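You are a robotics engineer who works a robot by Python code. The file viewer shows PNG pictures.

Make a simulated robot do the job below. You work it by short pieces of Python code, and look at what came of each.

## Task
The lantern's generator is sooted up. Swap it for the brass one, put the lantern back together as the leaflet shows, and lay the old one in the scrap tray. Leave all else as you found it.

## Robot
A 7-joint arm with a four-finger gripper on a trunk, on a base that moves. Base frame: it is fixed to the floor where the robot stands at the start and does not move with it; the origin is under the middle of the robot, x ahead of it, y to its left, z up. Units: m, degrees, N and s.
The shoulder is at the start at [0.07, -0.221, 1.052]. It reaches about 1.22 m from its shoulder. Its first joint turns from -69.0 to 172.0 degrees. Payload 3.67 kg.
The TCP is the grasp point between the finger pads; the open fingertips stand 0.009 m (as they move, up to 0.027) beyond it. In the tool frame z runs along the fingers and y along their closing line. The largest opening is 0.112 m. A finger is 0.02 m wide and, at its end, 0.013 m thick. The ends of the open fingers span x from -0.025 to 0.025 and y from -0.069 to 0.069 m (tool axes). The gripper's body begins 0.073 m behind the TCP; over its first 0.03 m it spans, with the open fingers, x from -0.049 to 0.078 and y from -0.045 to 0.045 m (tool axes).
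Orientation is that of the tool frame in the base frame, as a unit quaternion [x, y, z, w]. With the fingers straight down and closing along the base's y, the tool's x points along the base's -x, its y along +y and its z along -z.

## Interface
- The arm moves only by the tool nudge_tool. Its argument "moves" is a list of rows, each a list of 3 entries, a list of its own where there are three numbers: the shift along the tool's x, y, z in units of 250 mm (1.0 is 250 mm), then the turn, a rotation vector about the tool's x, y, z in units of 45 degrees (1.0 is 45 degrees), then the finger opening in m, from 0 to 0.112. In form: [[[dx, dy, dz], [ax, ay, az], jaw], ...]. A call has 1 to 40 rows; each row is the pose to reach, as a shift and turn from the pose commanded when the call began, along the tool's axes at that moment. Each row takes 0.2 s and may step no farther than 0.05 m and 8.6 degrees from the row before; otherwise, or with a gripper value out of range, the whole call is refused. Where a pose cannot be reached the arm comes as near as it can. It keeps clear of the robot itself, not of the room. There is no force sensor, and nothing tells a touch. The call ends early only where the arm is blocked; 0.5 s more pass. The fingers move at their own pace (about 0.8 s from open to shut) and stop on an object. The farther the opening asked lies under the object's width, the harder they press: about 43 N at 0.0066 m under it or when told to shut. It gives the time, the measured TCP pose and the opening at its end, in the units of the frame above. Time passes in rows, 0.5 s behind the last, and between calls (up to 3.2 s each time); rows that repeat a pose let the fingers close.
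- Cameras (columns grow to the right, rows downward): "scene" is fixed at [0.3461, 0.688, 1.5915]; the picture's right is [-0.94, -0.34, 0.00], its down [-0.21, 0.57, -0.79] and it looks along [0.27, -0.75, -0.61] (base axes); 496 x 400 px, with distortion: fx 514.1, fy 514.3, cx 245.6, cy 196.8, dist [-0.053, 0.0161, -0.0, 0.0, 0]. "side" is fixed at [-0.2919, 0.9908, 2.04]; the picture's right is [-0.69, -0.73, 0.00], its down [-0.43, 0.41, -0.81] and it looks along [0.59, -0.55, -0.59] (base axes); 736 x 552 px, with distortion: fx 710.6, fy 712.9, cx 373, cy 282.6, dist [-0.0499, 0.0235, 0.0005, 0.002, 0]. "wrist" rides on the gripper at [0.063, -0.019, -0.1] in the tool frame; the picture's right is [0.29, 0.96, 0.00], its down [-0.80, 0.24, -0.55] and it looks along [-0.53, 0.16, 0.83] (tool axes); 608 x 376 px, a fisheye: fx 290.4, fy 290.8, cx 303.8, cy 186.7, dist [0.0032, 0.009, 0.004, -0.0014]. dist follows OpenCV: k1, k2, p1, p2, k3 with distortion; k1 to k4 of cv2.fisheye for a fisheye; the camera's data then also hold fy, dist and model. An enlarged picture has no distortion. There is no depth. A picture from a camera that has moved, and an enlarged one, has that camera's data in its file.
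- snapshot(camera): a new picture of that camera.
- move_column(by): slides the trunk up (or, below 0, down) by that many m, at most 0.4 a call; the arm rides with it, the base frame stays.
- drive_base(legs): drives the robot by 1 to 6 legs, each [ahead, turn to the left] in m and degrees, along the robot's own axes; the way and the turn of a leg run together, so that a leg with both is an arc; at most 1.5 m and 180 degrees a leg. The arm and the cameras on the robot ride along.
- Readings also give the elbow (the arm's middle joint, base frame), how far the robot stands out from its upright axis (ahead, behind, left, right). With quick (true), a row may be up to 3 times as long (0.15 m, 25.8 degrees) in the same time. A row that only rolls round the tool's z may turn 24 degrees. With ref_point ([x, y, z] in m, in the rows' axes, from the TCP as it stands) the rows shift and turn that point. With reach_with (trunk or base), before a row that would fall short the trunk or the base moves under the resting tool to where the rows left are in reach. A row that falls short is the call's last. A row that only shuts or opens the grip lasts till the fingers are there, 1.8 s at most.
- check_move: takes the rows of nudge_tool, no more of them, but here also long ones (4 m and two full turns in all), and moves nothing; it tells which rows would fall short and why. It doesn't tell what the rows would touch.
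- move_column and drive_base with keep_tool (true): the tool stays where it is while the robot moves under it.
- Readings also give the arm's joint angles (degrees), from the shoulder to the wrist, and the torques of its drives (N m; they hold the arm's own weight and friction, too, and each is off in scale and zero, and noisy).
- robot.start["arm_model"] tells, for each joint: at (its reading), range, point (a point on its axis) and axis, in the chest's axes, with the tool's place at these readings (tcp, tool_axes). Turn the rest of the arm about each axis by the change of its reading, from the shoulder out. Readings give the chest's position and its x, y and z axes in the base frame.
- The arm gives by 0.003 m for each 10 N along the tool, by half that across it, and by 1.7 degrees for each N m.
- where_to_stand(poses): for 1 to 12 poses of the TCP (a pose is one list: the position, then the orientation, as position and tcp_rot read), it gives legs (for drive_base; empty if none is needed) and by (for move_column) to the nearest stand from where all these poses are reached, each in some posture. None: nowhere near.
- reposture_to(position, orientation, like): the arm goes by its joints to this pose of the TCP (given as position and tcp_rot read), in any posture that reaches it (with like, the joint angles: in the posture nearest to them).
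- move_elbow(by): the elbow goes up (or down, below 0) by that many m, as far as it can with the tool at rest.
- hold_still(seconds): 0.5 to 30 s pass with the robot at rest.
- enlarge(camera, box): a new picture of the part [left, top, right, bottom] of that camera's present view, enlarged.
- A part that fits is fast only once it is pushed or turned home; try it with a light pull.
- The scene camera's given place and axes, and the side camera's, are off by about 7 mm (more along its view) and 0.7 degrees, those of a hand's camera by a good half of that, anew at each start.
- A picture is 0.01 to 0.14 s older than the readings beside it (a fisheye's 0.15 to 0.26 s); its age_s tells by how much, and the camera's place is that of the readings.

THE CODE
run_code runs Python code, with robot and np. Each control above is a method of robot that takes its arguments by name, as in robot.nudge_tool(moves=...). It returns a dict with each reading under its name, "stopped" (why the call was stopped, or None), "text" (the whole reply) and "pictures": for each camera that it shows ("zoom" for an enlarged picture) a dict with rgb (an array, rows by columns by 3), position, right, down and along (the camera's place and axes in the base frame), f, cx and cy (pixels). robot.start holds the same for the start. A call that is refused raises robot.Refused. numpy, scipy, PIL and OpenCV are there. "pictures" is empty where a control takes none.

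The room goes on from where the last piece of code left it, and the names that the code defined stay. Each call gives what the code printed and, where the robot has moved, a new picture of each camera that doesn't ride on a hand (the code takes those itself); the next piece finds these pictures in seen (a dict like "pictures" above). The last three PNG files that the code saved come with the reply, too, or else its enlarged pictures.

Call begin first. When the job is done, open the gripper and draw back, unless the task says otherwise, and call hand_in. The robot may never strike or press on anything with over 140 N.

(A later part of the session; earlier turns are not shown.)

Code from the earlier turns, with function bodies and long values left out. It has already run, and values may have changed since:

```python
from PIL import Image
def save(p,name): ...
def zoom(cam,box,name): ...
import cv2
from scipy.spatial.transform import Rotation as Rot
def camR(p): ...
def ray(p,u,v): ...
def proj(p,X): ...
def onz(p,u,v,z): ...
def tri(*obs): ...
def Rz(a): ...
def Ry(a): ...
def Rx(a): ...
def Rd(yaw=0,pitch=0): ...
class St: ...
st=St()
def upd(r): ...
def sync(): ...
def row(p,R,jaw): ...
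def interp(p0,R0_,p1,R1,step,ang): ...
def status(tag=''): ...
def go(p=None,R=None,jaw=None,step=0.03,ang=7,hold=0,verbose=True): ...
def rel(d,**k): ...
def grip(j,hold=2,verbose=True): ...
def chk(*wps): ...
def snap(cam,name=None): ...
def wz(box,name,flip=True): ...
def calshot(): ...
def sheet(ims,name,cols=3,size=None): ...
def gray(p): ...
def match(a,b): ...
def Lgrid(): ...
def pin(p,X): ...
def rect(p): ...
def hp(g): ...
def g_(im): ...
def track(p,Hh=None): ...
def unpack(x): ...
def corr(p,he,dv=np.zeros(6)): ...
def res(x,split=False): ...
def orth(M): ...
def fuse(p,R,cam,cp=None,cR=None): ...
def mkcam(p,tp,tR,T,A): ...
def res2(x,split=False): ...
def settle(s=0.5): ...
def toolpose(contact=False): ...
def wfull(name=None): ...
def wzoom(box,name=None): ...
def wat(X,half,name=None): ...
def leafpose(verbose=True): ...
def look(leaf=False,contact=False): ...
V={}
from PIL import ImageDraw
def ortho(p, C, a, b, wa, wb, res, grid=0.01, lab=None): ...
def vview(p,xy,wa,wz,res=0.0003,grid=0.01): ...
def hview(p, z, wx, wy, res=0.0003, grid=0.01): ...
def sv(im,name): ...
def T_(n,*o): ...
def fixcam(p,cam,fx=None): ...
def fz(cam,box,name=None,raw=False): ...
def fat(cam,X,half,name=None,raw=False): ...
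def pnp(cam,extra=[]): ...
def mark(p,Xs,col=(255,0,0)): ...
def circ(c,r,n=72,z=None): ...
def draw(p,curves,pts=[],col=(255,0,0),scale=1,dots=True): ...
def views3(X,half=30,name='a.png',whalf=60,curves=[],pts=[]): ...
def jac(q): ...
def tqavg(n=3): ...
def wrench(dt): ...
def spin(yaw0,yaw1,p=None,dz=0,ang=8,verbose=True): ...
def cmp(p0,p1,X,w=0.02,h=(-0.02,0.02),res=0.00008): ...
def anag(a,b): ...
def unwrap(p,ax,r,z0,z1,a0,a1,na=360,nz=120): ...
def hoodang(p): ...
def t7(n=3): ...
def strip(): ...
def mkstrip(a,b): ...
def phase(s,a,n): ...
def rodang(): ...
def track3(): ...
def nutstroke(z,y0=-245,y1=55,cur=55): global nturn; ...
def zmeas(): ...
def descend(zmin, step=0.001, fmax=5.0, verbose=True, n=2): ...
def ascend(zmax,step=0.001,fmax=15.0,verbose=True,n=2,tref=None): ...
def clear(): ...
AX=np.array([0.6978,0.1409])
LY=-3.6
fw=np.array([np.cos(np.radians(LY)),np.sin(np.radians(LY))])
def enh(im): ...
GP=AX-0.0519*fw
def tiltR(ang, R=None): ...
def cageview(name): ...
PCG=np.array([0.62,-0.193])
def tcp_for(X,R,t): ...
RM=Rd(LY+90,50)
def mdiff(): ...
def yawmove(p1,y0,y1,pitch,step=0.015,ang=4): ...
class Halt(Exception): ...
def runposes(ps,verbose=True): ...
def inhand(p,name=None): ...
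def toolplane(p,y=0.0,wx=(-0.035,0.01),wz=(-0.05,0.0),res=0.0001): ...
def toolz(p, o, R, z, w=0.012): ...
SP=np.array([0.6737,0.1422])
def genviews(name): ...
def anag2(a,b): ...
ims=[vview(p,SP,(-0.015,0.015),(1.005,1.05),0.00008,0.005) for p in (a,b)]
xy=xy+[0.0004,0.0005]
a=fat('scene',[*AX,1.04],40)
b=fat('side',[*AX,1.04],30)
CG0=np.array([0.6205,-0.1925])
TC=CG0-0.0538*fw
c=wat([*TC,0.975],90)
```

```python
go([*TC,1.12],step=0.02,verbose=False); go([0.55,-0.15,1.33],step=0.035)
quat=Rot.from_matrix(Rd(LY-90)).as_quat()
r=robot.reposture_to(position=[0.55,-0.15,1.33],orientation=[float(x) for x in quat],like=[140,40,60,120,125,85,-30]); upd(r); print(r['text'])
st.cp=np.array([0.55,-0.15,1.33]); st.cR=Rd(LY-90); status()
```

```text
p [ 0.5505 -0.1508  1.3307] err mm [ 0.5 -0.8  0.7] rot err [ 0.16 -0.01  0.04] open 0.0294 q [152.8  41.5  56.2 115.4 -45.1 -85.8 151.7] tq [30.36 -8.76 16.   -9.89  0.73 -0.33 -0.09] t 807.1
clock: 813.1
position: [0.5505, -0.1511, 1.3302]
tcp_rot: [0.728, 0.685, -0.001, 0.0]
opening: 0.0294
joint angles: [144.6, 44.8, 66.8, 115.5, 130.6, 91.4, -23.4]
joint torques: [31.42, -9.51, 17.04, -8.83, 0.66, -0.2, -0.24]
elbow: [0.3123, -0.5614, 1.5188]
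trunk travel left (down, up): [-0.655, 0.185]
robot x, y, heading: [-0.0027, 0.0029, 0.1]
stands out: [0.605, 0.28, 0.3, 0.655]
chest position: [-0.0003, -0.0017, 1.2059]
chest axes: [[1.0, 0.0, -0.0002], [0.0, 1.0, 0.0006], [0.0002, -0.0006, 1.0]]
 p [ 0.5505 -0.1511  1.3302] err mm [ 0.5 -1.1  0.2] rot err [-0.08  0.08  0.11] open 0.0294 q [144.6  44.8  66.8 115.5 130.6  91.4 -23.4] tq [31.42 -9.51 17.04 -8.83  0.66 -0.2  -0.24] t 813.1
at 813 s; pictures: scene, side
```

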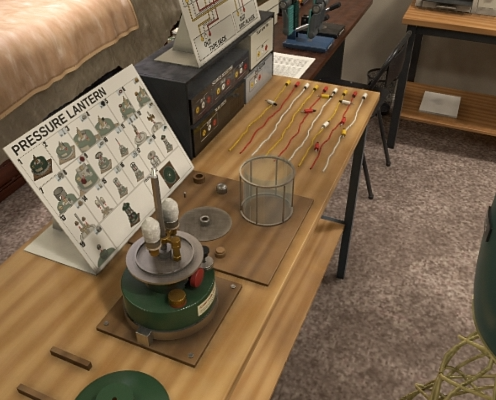

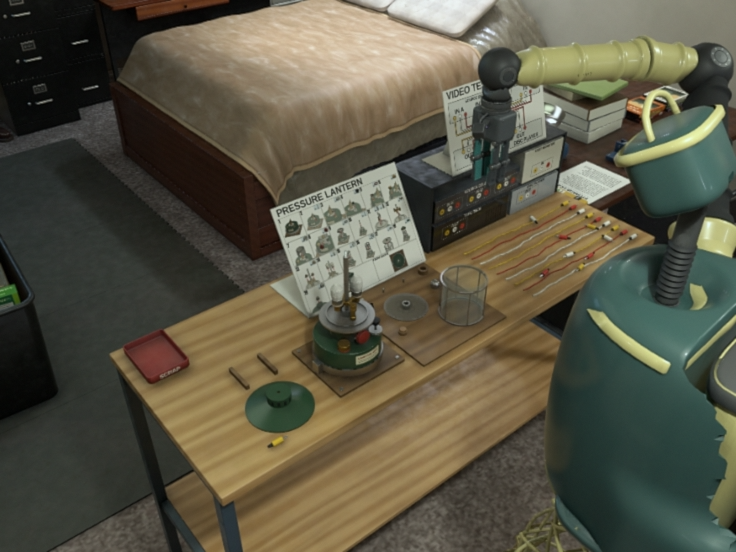

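```python
TC=np.array([0.5666,-0.1886])
go([*TC,1.05],step=0.03,verbose=False); go([*TC,1.015],step=0.008,verbose=False)
descend(0.986,step=0.005,fmax=4); look(); print(st.tp,st.q)
for j in [0.018,0.013,0.004]: grip(j,hold=1,verbose=False)
status(); toolpose(True); CGG=(st.tp.copy(),st.tR.copy())
go([*TC,0.992],step=0.002,verbose=False); go([*TC,1.02],tiltR(2.5),step=0.004,ang=0.6,hold=1)
look(); cageview('a.png'); V['cg_hold']=wzoom([150,0,450,280],'b.png')
```

```text
no contact 1010.0:z1009.1 F-0.0 | 1005.0:z1004.0 F-0.4 | 1000.0:z999.8 F-0.7 | 995.0:z995.4 F-0.4 | 990.0:z989.7 F0.3 | 986.0:z985.5 F-1.0 [ 0.566  -0.189   0.9853]
[ 0.5661 -0.1889  0.9854] [124.3  48.6  50.  129.  100.   67.  -16. ]
 p [ 0.5655 -0.1896  0.9851] err mm [-1.1 -1.  -0.9] rot err [-0.1  -0.56  0.04] open 0.0115 q [124.4  48.7  50.  129.3  99.4  66.8 -15.5] tq [36.45 -6.31 17.81 -1.11  0.97 -0.24 -0.14] t 831.6
 p [ 0.5659 -0.1887  1.0198] err mm [-0.7 -0.1 -0.2] rot err [0.01 0.47 0.03] open 0.0113 q [127.5  49.5  51.1 129.9 101.2  68.3 -15.9] tq [37.22 -7.   19.15 -2.68  0.38 -0.24 -0.14] t 834.4
at 836 s; pictures: scene, side, a.png, b.png
```

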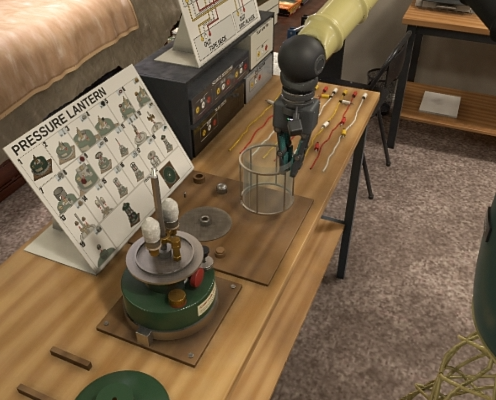

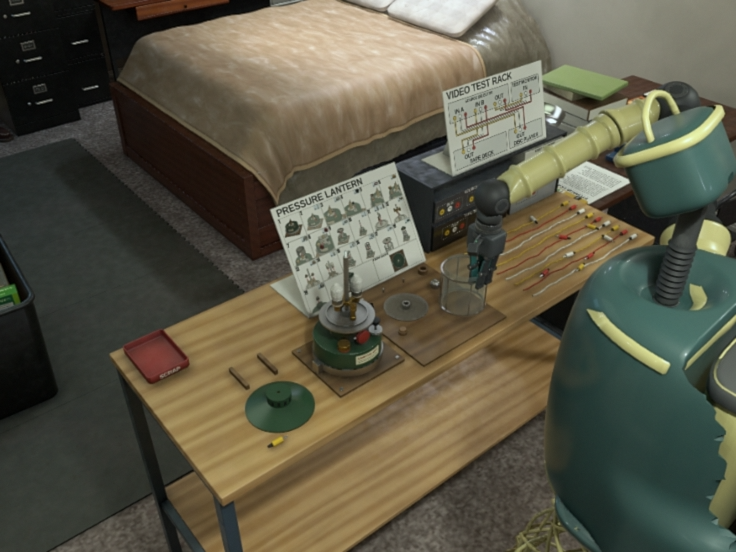

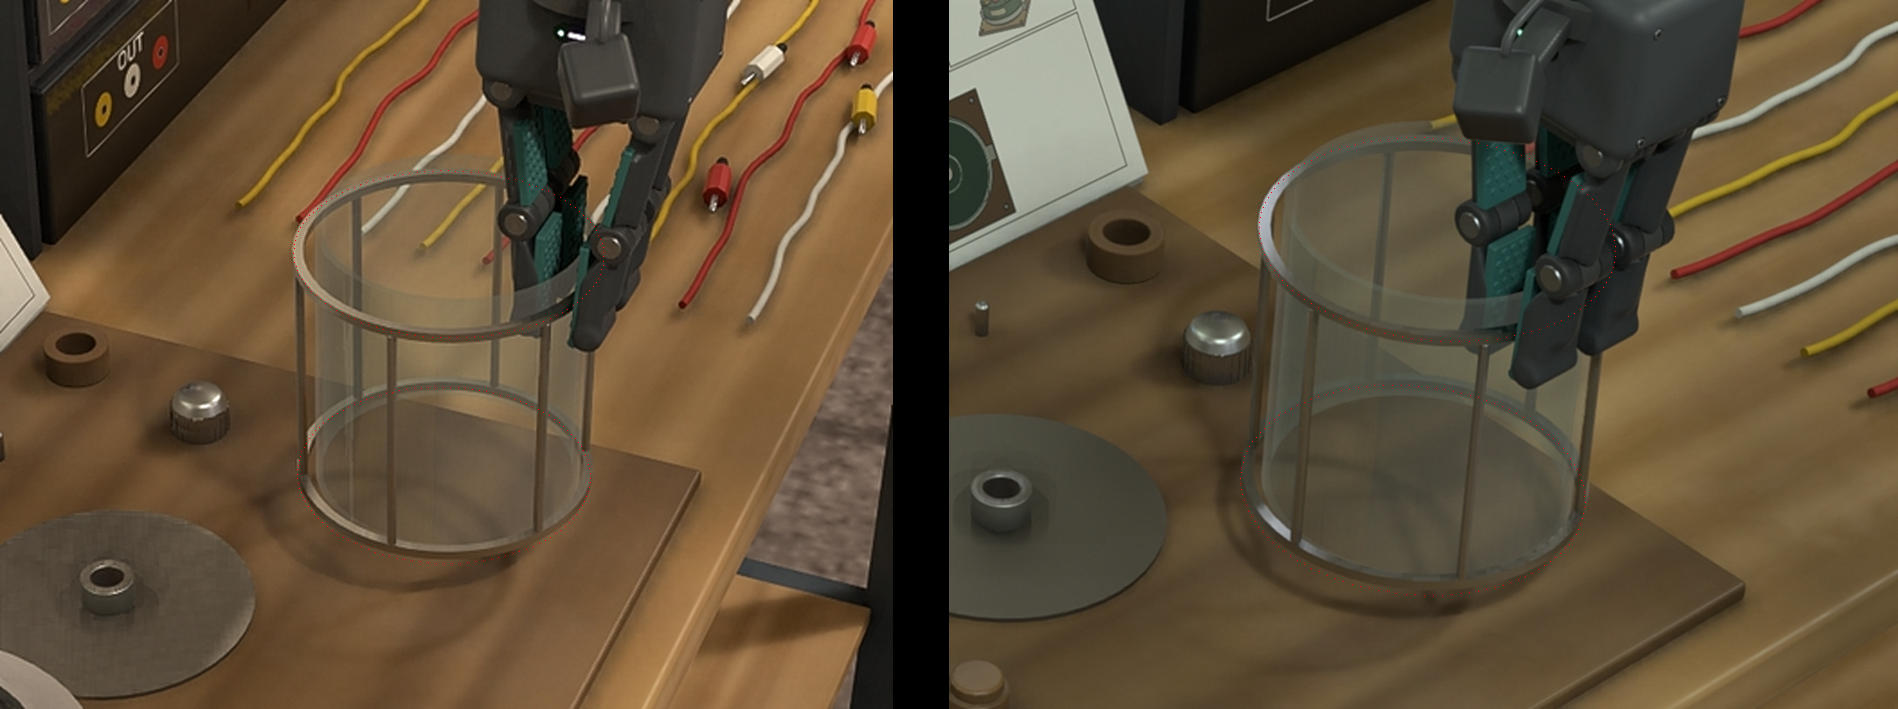

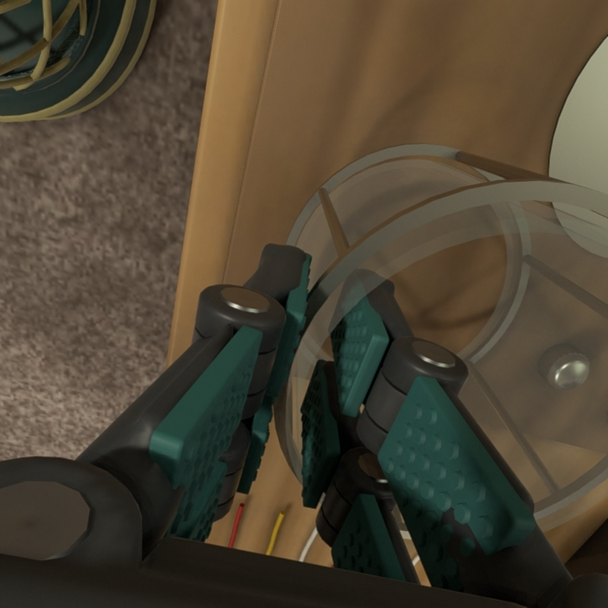

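```python
go([*TC,1.33],step=0.02,verbose=False)
GP2=GP-0.001*fw
go([*GP2,1.33],step=0.015,hold=1)
go([*GP2,1.225],step=0.008,hold=1); look(); cageview('a.png')
zb=st.tp[2]-0.1172
c=wat([*AX,1.08],110); sv(enh(hview(c,zb,(AX[0]-0.07,AX[0]+0.07),(AX[1]-0.07,AX[1]+0.07),0.00015)),'b.png'); print(st.tp,zb)
```

```text
p [0.6448 0.1434 1.3289] err mm [-0.2 -0.8 -1.1] rot err [0.17 0.47 0.04] open 0.0114 q [135.8  11.7  71.1  90.3 132.9  84.  -17.5] tq [ 44.69  10.29  18.02 -11.01   0.37  -0.52  -0.17] t 847.1
 p [0.6471 0.1452 1.2235] err mm [ 2.1  1.  -1.5] rot err [0.17 0.47 0.04] open 0.0114 q [131.4  11.9  67.7  97.3 127.8  75.6 -13.8] tq [45.61  9.79 19.25 -9.75  0.32 -0.38 -0.13] t 850.3
[0.6457 0.1448 1.2239] 1.1067129620670455
at 852 s; pictures: scene, side, a.png, b.png
```

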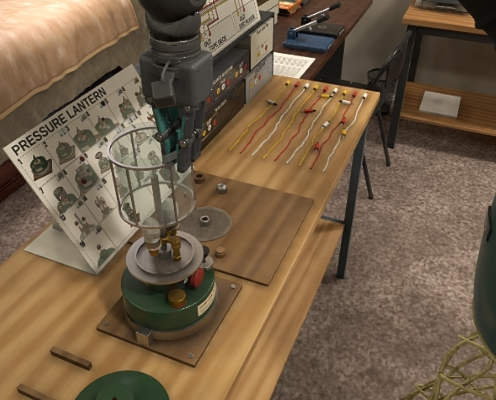

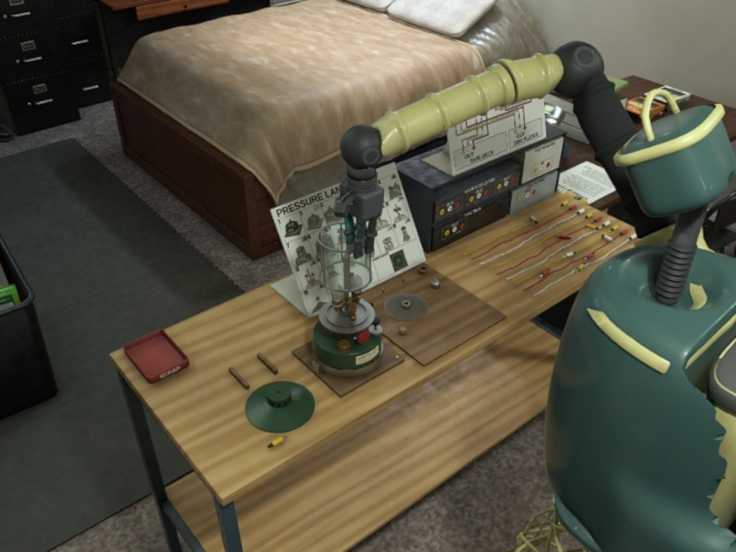

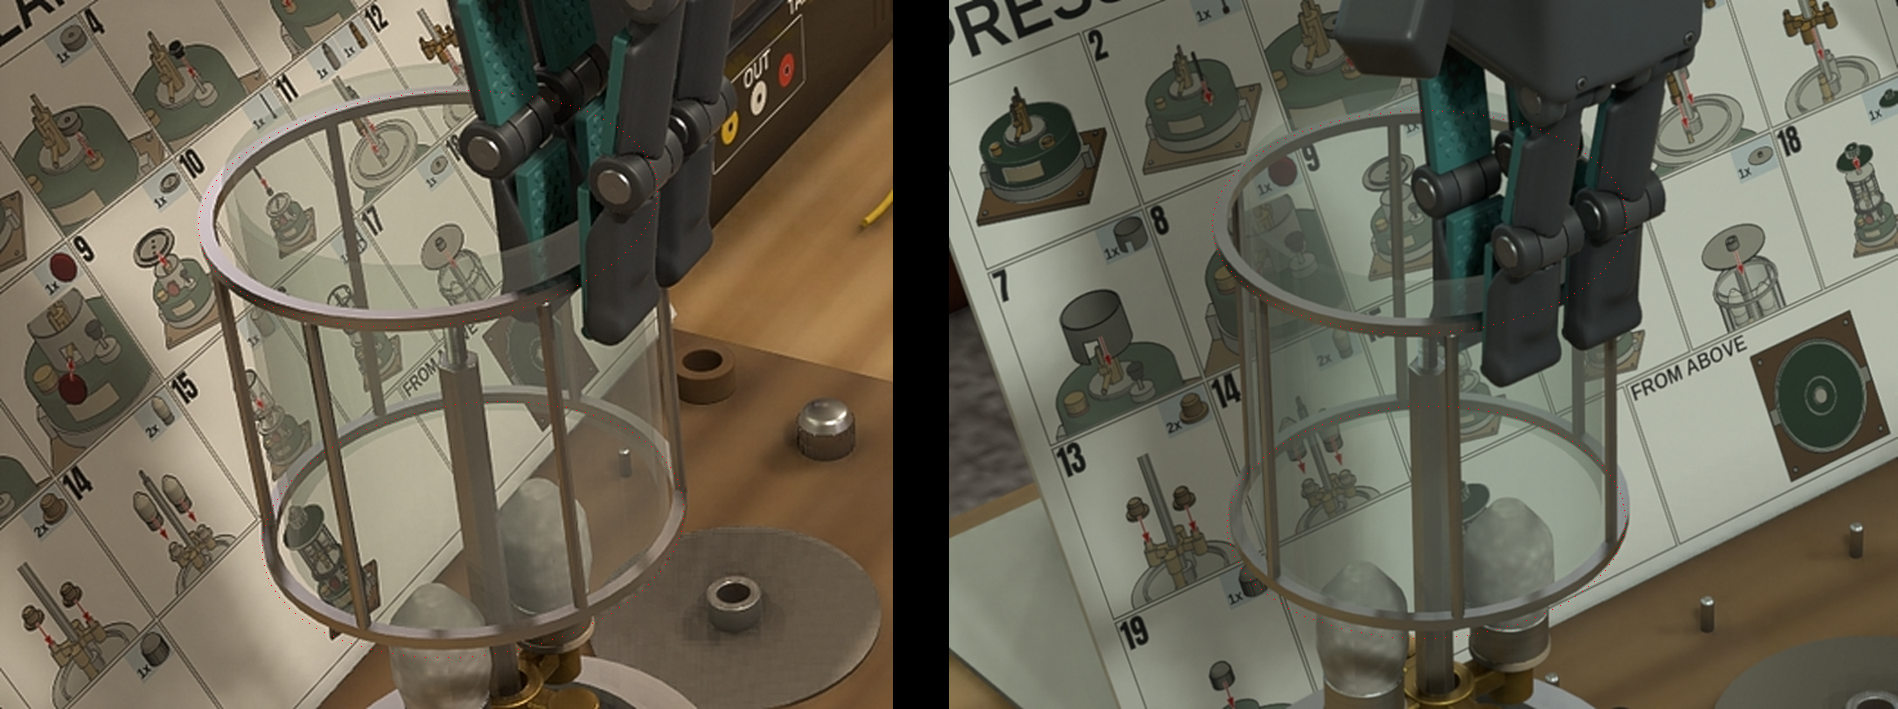

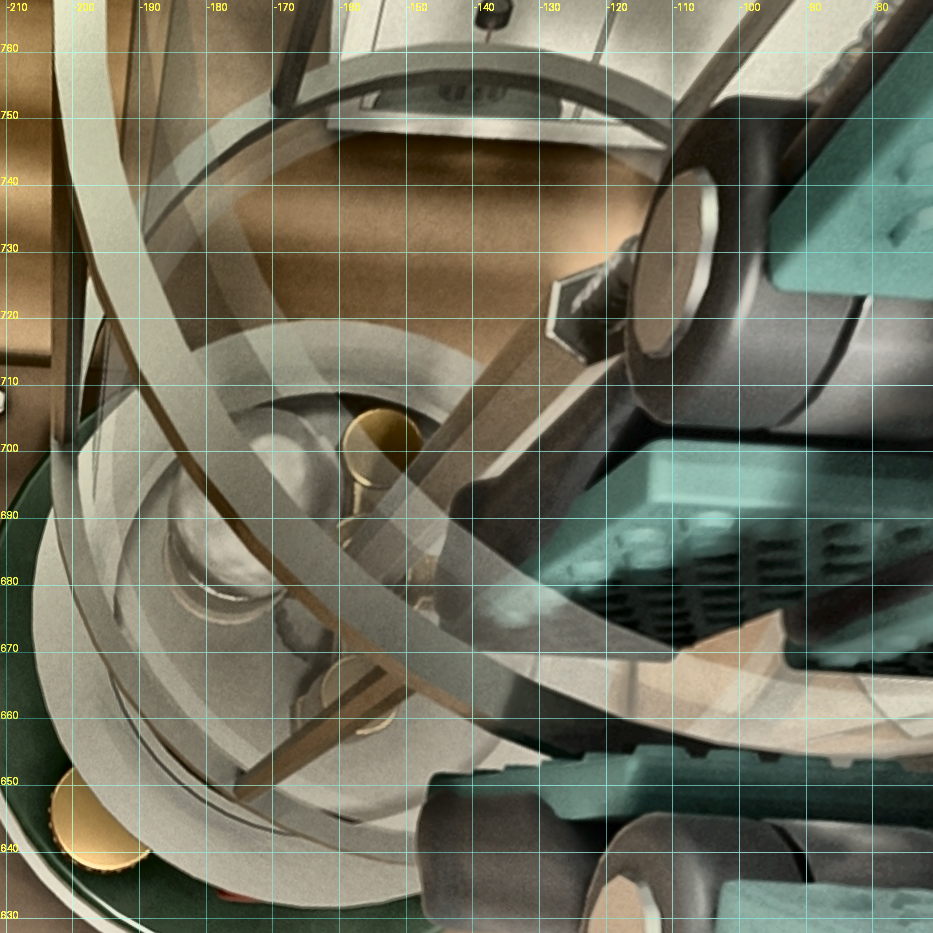

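```python
import inspect
status()
print(list(V.keys()))
```

```text
 p [0.6468 0.145  1.2239] err mm [ 1.8  0.8 -1.1] rot err [0.17 0.47 0.04] open 0.0114 q [131.4  11.9  67.7  97.3 127.8  75.6 -13.8] tq [ 46.34  10.01  18.51 -10.29   0.44  -0.23  -0.15] t 850.8
['top', 'front', 'front_top', 'front_all', 'front_full', 'front_board', 'left1', 'left1f', 'nut0', 'front2', 'front2top', 'stud', 'nutpark', 'gen1', 'hood_on', 'hood_grip', 'hood_hold', 'f3', 'f3b', 'shield_top', 'shield_grip', 'shpark', 'in_top', 'open_scene', 'open_side', 'cg_scene', 'cg_side', 'cg_w', 'cg_park', 'cg_park_s', 'cg_park_d', 'b1', 'b1s', 'b1d', 'b2', 'm_pre', 'm_grip', 'm_s', 'm_d', 'm_rel', 'm_park', 'm_park_pose', 'g0', 'g0s', 'g0d', 'g1', 'g2s', 'g2d', 'g2', 'g3s', 'g3d', 'g3', 'g4s', 'g4d', 'g4', 'old_park', 'n1', 'n2', 'n3', 'n4', 'cg_hold']
at 852 s; pictures: none, as the robot has not moved
```

```python
print(st.cp,GP2)
tref0=tqavg(3)
for z in [1.20,1.17,1.14,1.127]:
    go([*GP2,z],step=0.005,verbose=False)
    W=wrench(tqavg(2)-tref0); print(z,st.p,np.round(W,1),st.open)
w=look()
C=[*AX,1.0]
a=fat('scene',[*AX,1.05],65); b=fat('side',[*AX,1.05],50)
sheet([draw(a,[],scale=1.8),draw(b,[],scale=709/550)],'a.png',2)
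sv(w['rgb'],'b.png')
print(st.tp)
```

```text
[0.645  0.1442 1.225 ] [0.645  0.1442]
1.2 [0.6454 0.1449 1.1986] [-0.6  0.1 -0.1 -0.  -0.1  0. ] 0.0114
1.17 [0.646  0.1442 1.1685] [-1.8 -0.1 -0.3  0.  -0.4  0. ] 0.0114
1.14 [0.6456 0.1445 1.1388] [-3.  -1.8  0.4  0.4 -0.5  0. ] 0.0114
1.127 [0.6451 0.1441 1.1259] [-3.1 -1.7  0.2  0.4 -0.7  0. ] 0.0114
[0.6451 0.1443 1.1257]
at 866 s; pictures: scene, side, a.png, b.png
```

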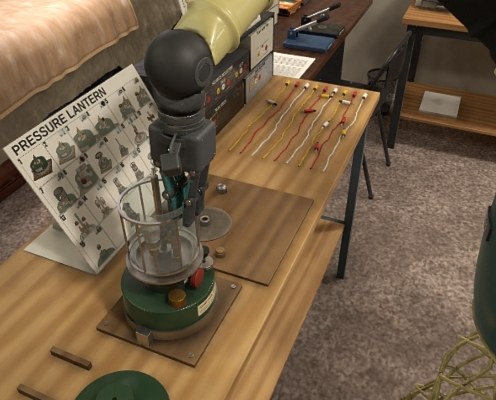

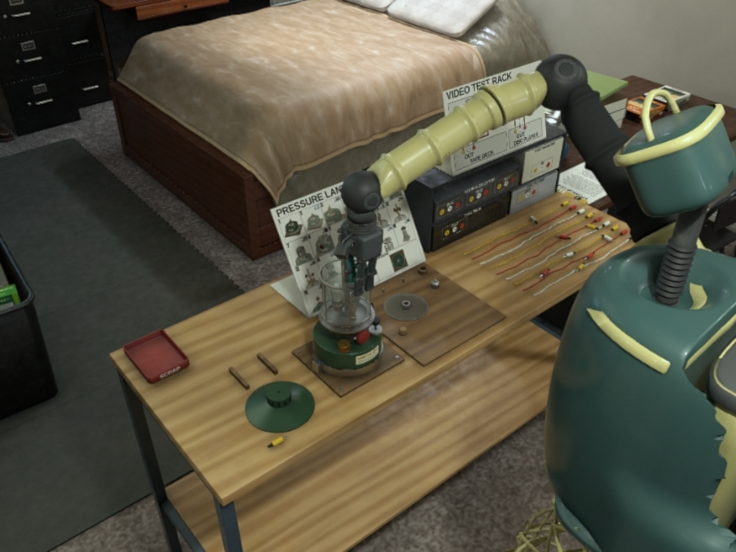

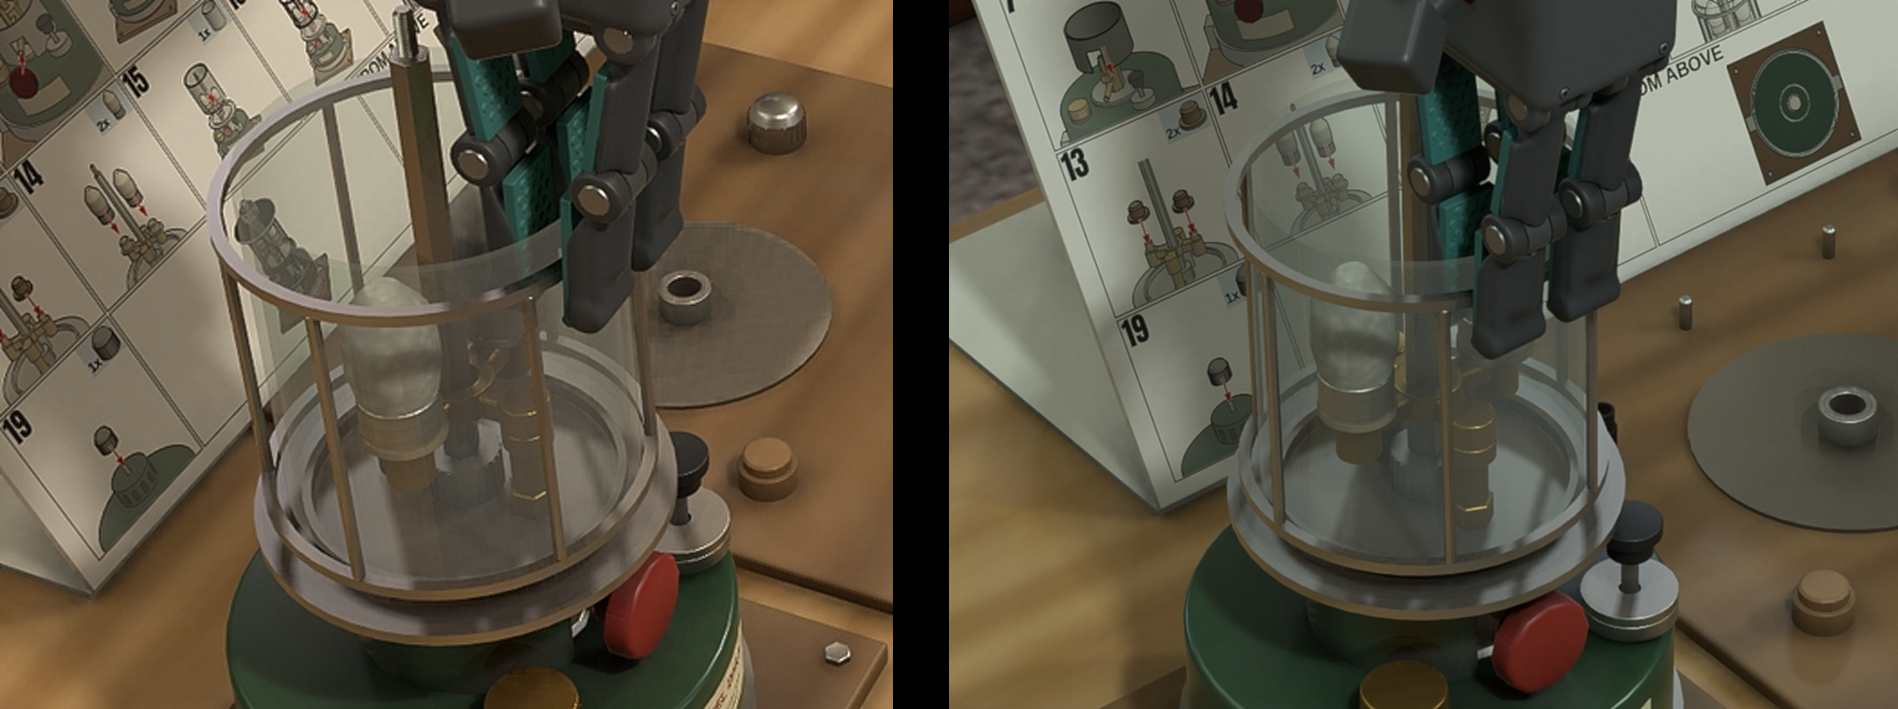

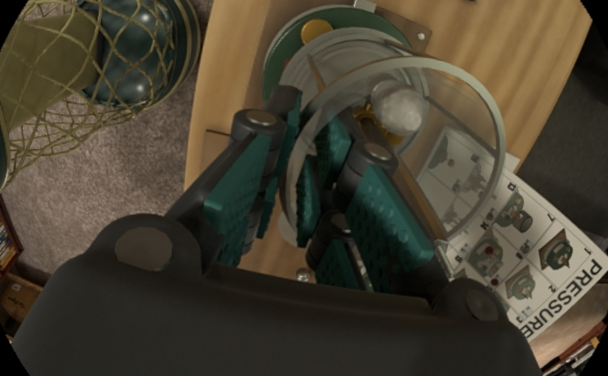

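```python
zb=st.tp[2]-0.1172; print(zb)
a=fat('scene',[*AX,1.0],45); b=fat('side',[*AX,1.0],36); c=wat([*AX,1.0],80)
def hv(p,z,cs,half=0.075,res=0.0002):
    im=np.asarray(hview(p,z,(AX[0]-half,AX[0]+half),(AX[1]-half,AX[1]+half),res,None)) if False else None
cs=[circ([*AX,zb],0.051,90),circ([*AX,zb],0.055,90)]
sheet([draw(a,cs,scale=2.4),draw(b,cs,scale=2.4*394/550)],'a.png',2)
sv(draw(c,cs,scale=1.5),'b.png')
```

```text
1.0085398469879616
at 868 s; pictures: b.png
```

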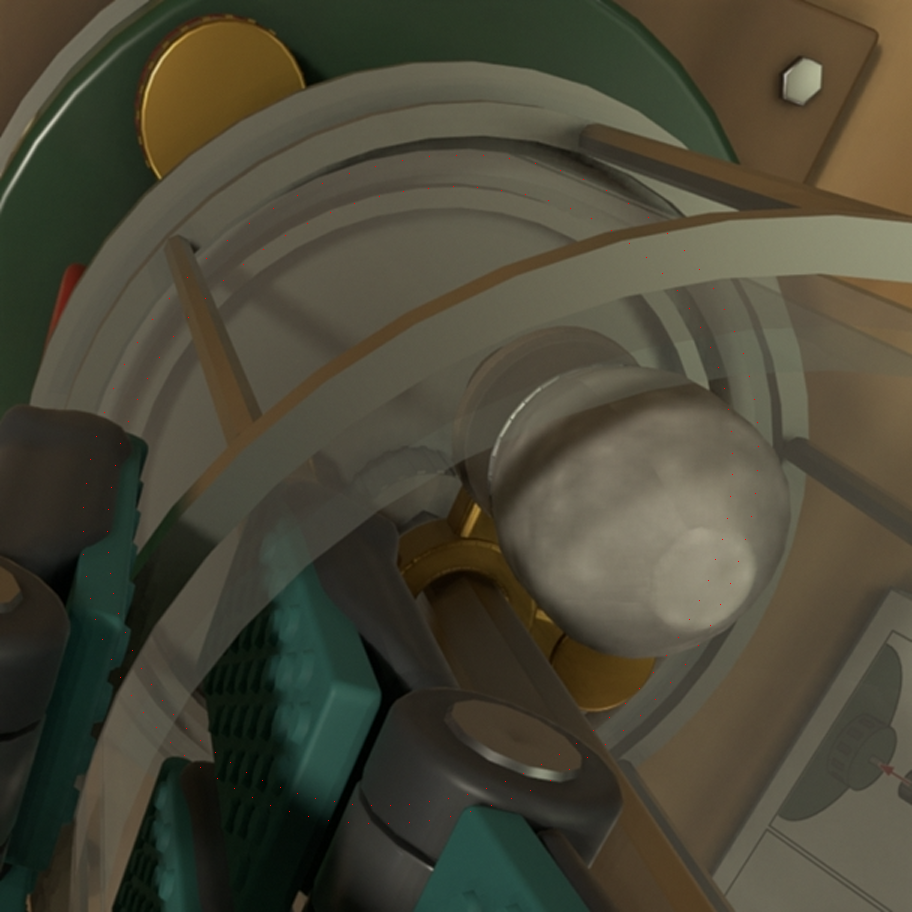

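View a.png

```text
The path a.png is not an absolute path, it should start with `/`. Maybe you meant /a.png?
```

```python
import os; print(os.getcwd())
def hring(p,z,rs,half=0.075,res=0.00022,c=None,e=True):
    c=AX if c is None else c
    im=ortho(p,[c[0],c[1],z],[0,-1,0],[1,0,0],(-half,half),(-half,half),res,0)
    if e: im=enh(im)
    I=Image.fromarray(im); d=ImageDraw.Draw(I); m=half/res
    for r in rs:
        for t in np.linspace(0,2*np.pi,60,endpoint=False):
            x=m+r/res*np.cos(t); y=m+r/res*np.sin(t); d.ellipse([x-0.8,y-0.8,x+0.8,y+0.8],fill=(255,0,0))
    return np.array(I)
sheet([hring(p,zb,[0.051,0.055]) for p in (a,b,c)],'c.png',3)
```

```text
/workdir/runs/start0
at 868 s; pictures: none, as the robot has not moved
```

View /workdir/runs/start0/c.png

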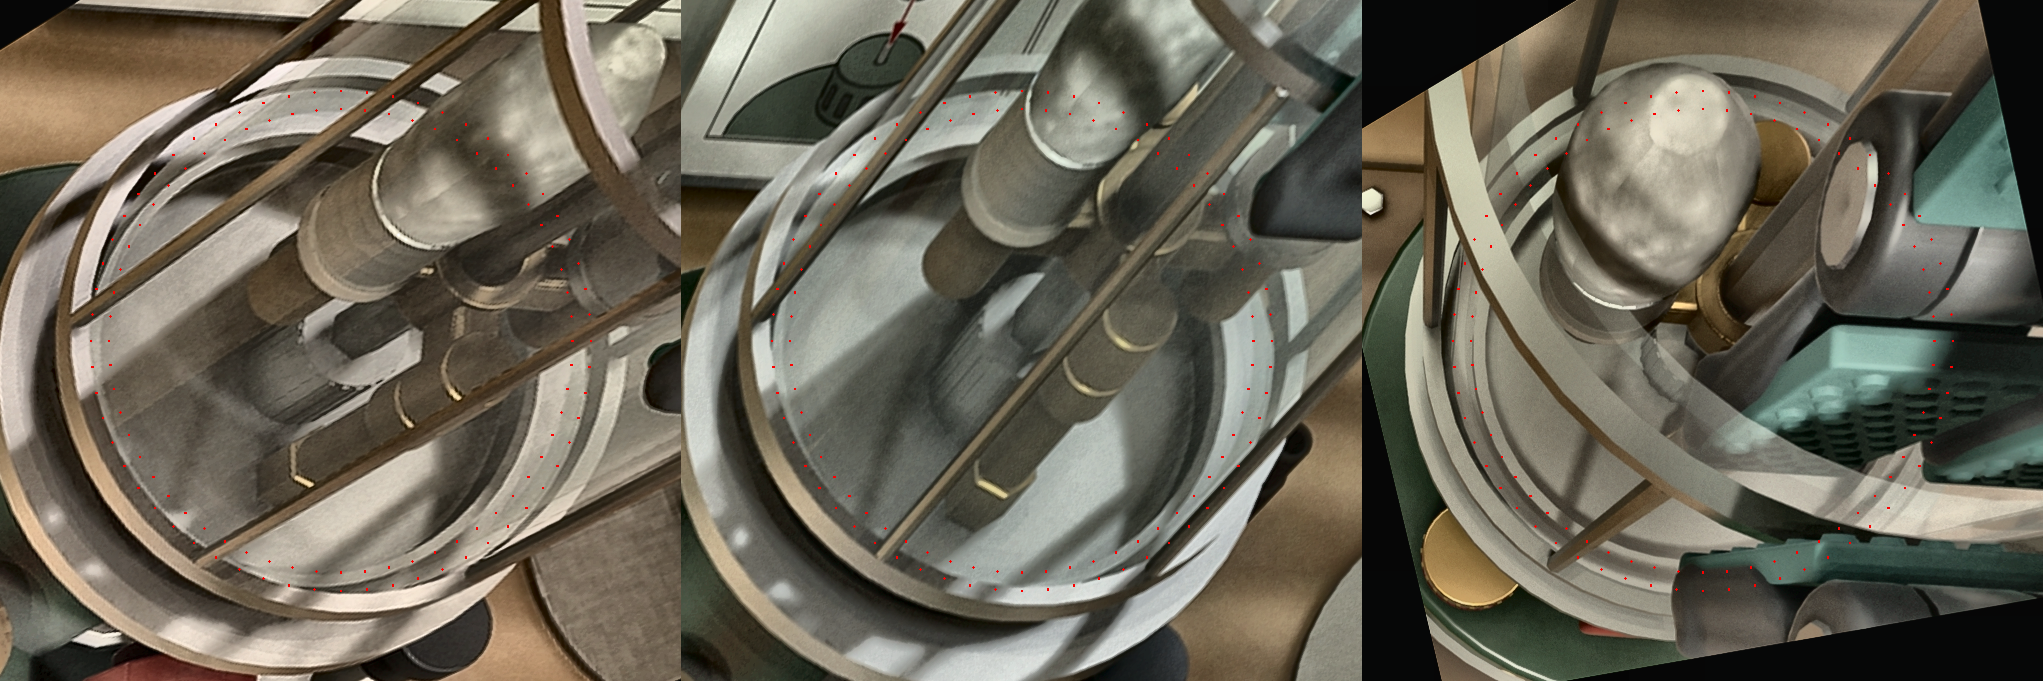

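View /workdir/runs/start0/a.png

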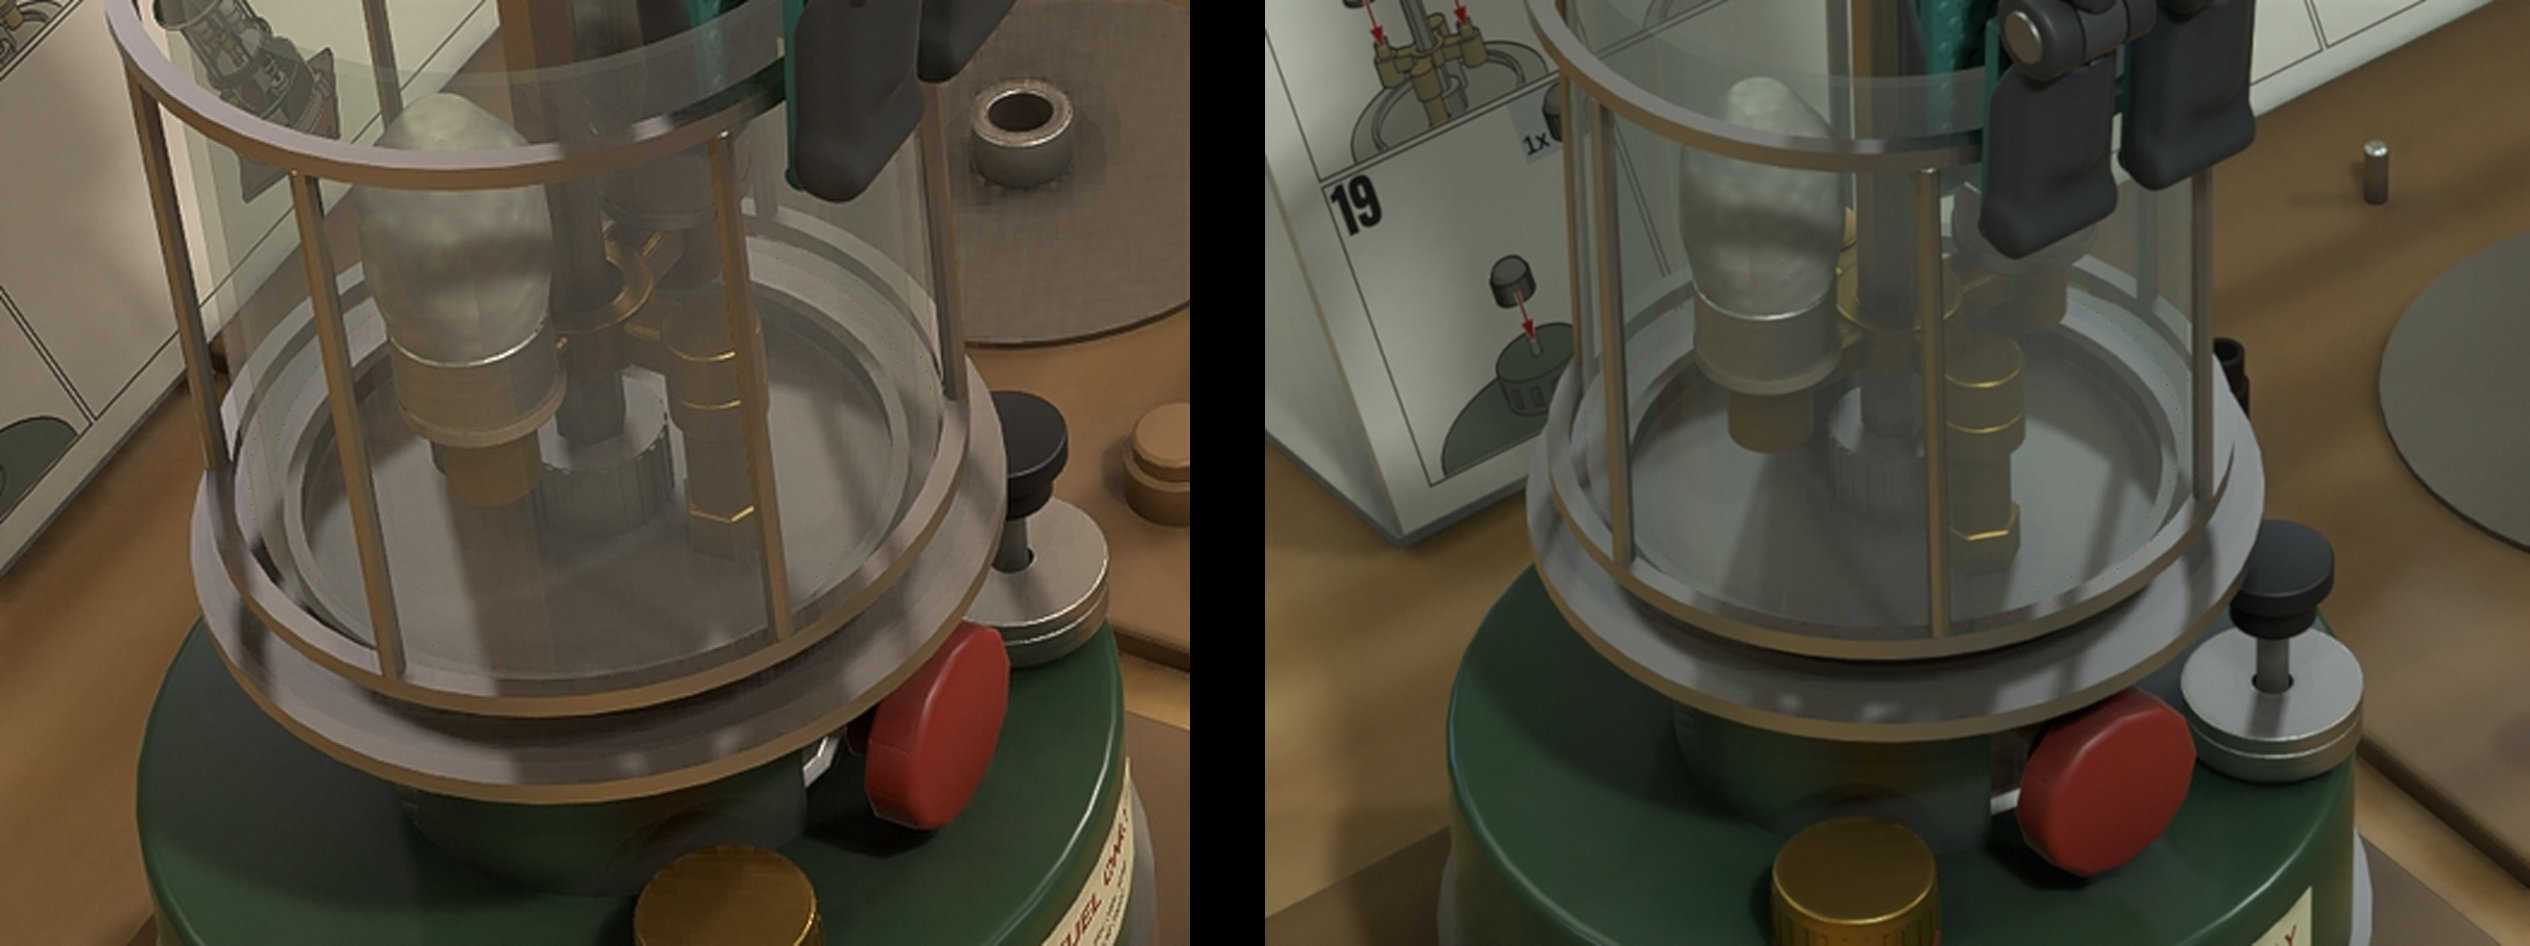

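```python
go([*GP2,1.121],step=0.003)
hit=descend(1.1115,step=0.001,fmax=4.0)
zb=st.tp[2]-0.1172; print(zb)
a=fat('scene',[*AX,1.0],45); b=fat('side',[*AX,1.0],36); c=wat([*AX,1.0],80)
sheet([draw(a,[],scale=1.9),draw(b,[],scale=1.9*394/550)],'a.png',2)
sheet([hring(p,0.996,[0.051,0.055,0.061],res=0.00023) for p in (a,b,c)],'c.png',3)
```

```text
p [0.6453 0.144  1.1193] err mm [ 0.3 -0.2 -1.7] rot err [ 0.09  0.39 -0.05] open 0.0114 q [127.1  10.5  62.9 101.8 122.4  67.2 -10.2] tq [47.25  9.78 19.15 -9.04  0.45 -0.33 -0.22] t 870.7
contact 1120.0:z1119.1 F0.0 | 1119.0:z1118.4 F0.1 | 1118.0:z1116.1 F-0.1 | 1117.0:z1117.0 F0.4 | 1116.0:z1114.3 F0.3 | 1115.0:z1116.0 F2.8 | 1114.0:z1116.0 F6.4 [0.6454 0.1448 1.1145]
0.9972806533435055
at 879 s; pictures: scene, side, c.png
```

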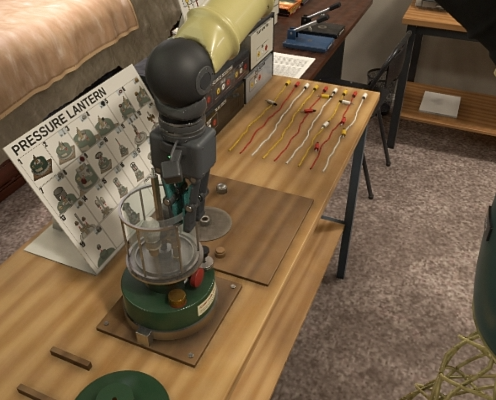

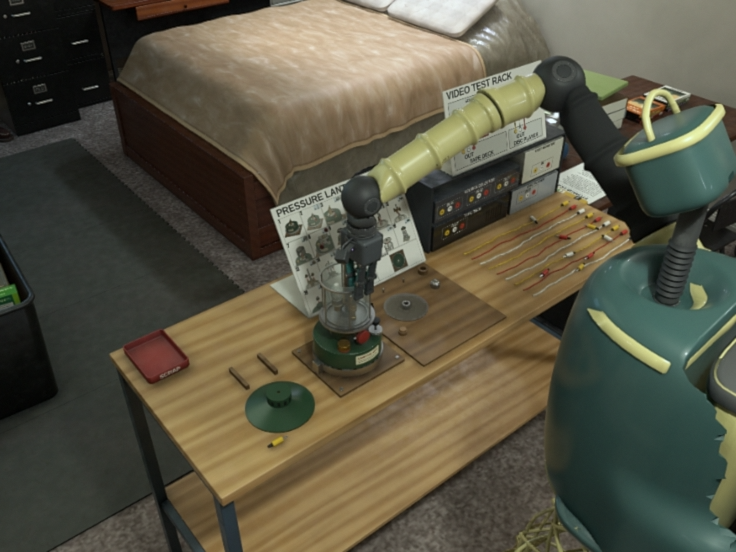

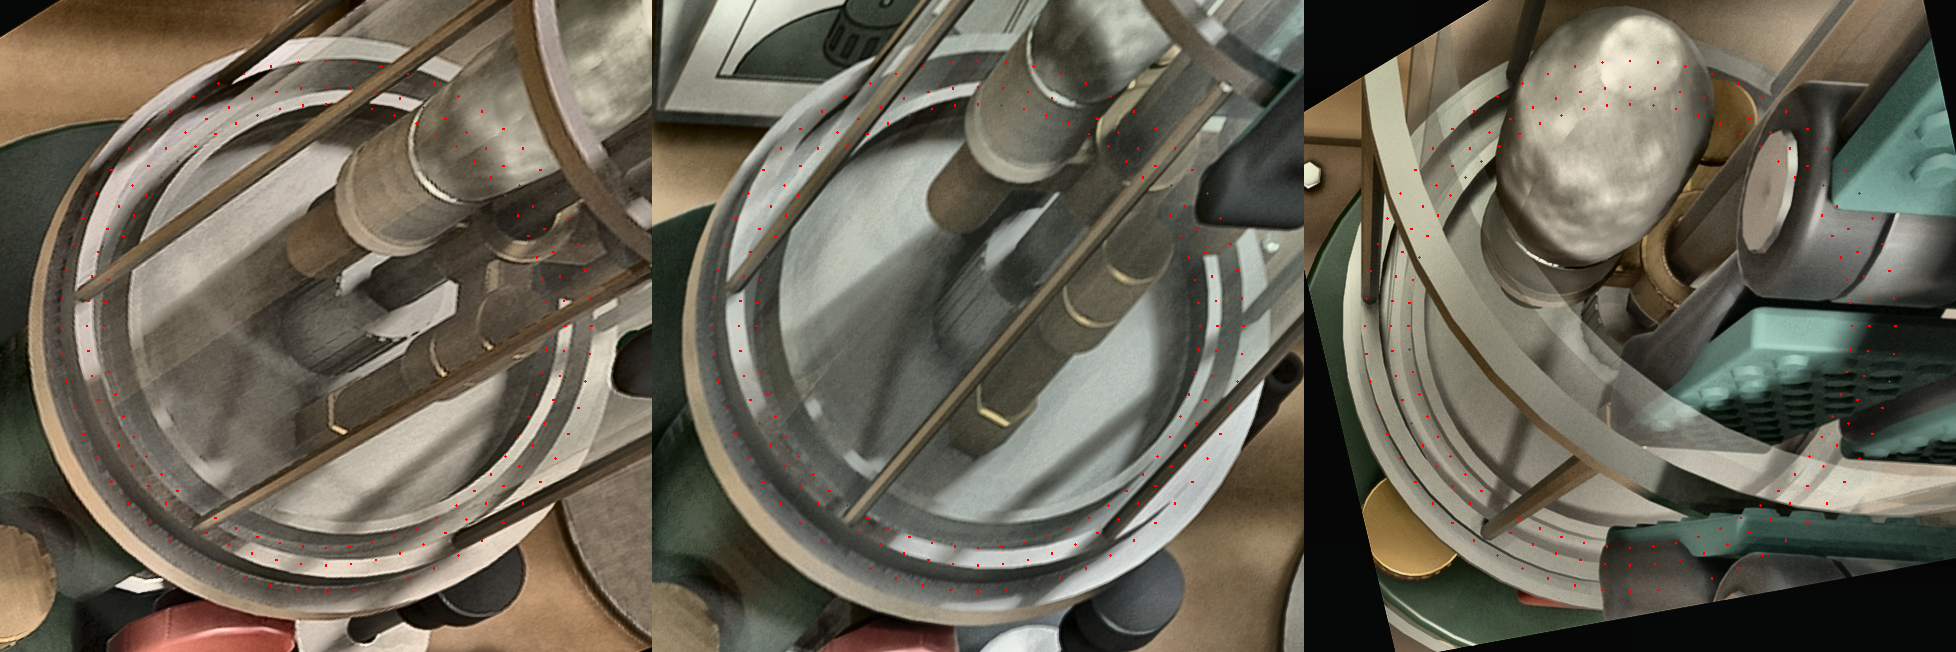

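```python
a=fat('scene',[*AX,1.06],65); b=fat('side',[*AX,1.06],50)
def big(im,s): return cv2.resize(np.asarray(im),None,fx=s,fy=s,interpolation=cv2.INTER_CUBIC)
sheet([big(V['open_scene']['rgb'],2),big(a['rgb'],2)],'a.png',2)
sheet([big(V['open_side']['rgb'],1.35),big(b['rgb'],1.35)],'b.png',2)
sheet([big(anag(V['open_scene']['rgb'],a['rgb']),1.9),big(anag(V['open_side']['rgb'],b['rgb']),1.35)],'c.png',2)
```

```text
Traceback (most recent call last):
  File "code100", line 5, in <module>
    sheet([big(anag(V['open_scene']['rgb'],a['rgb']),1.9),big(anag(V['open_side']['rgb'],b['rgb']),1.35)],'c.png',2)
               ~~~~^^^^^^^^^^^^^^^^^^^^^^^^^^^^^^^^^
  File "code31", line 8, in anag
    ga,gb=gray(a).astype(float),gray(b).astype(float); return np.clip(np.dstack([ga,gb,gb])*1.8,0,255).astype('uint8')
          ~~~~^^^
  File "code12", line 3, in gray
    def gray(p): return cv2.cvtColor(np.asarray(p['rgb']),cv2.COLOR_RGB2GRAY)
                                                ~^^^^^^^
IndexError: only integers, slices (`:`), ellipsis (`...`), numpy.newaxis (`None`) and integer or boolean arrays are valid indices
at 881 s; pictures: a.png, b.png
```

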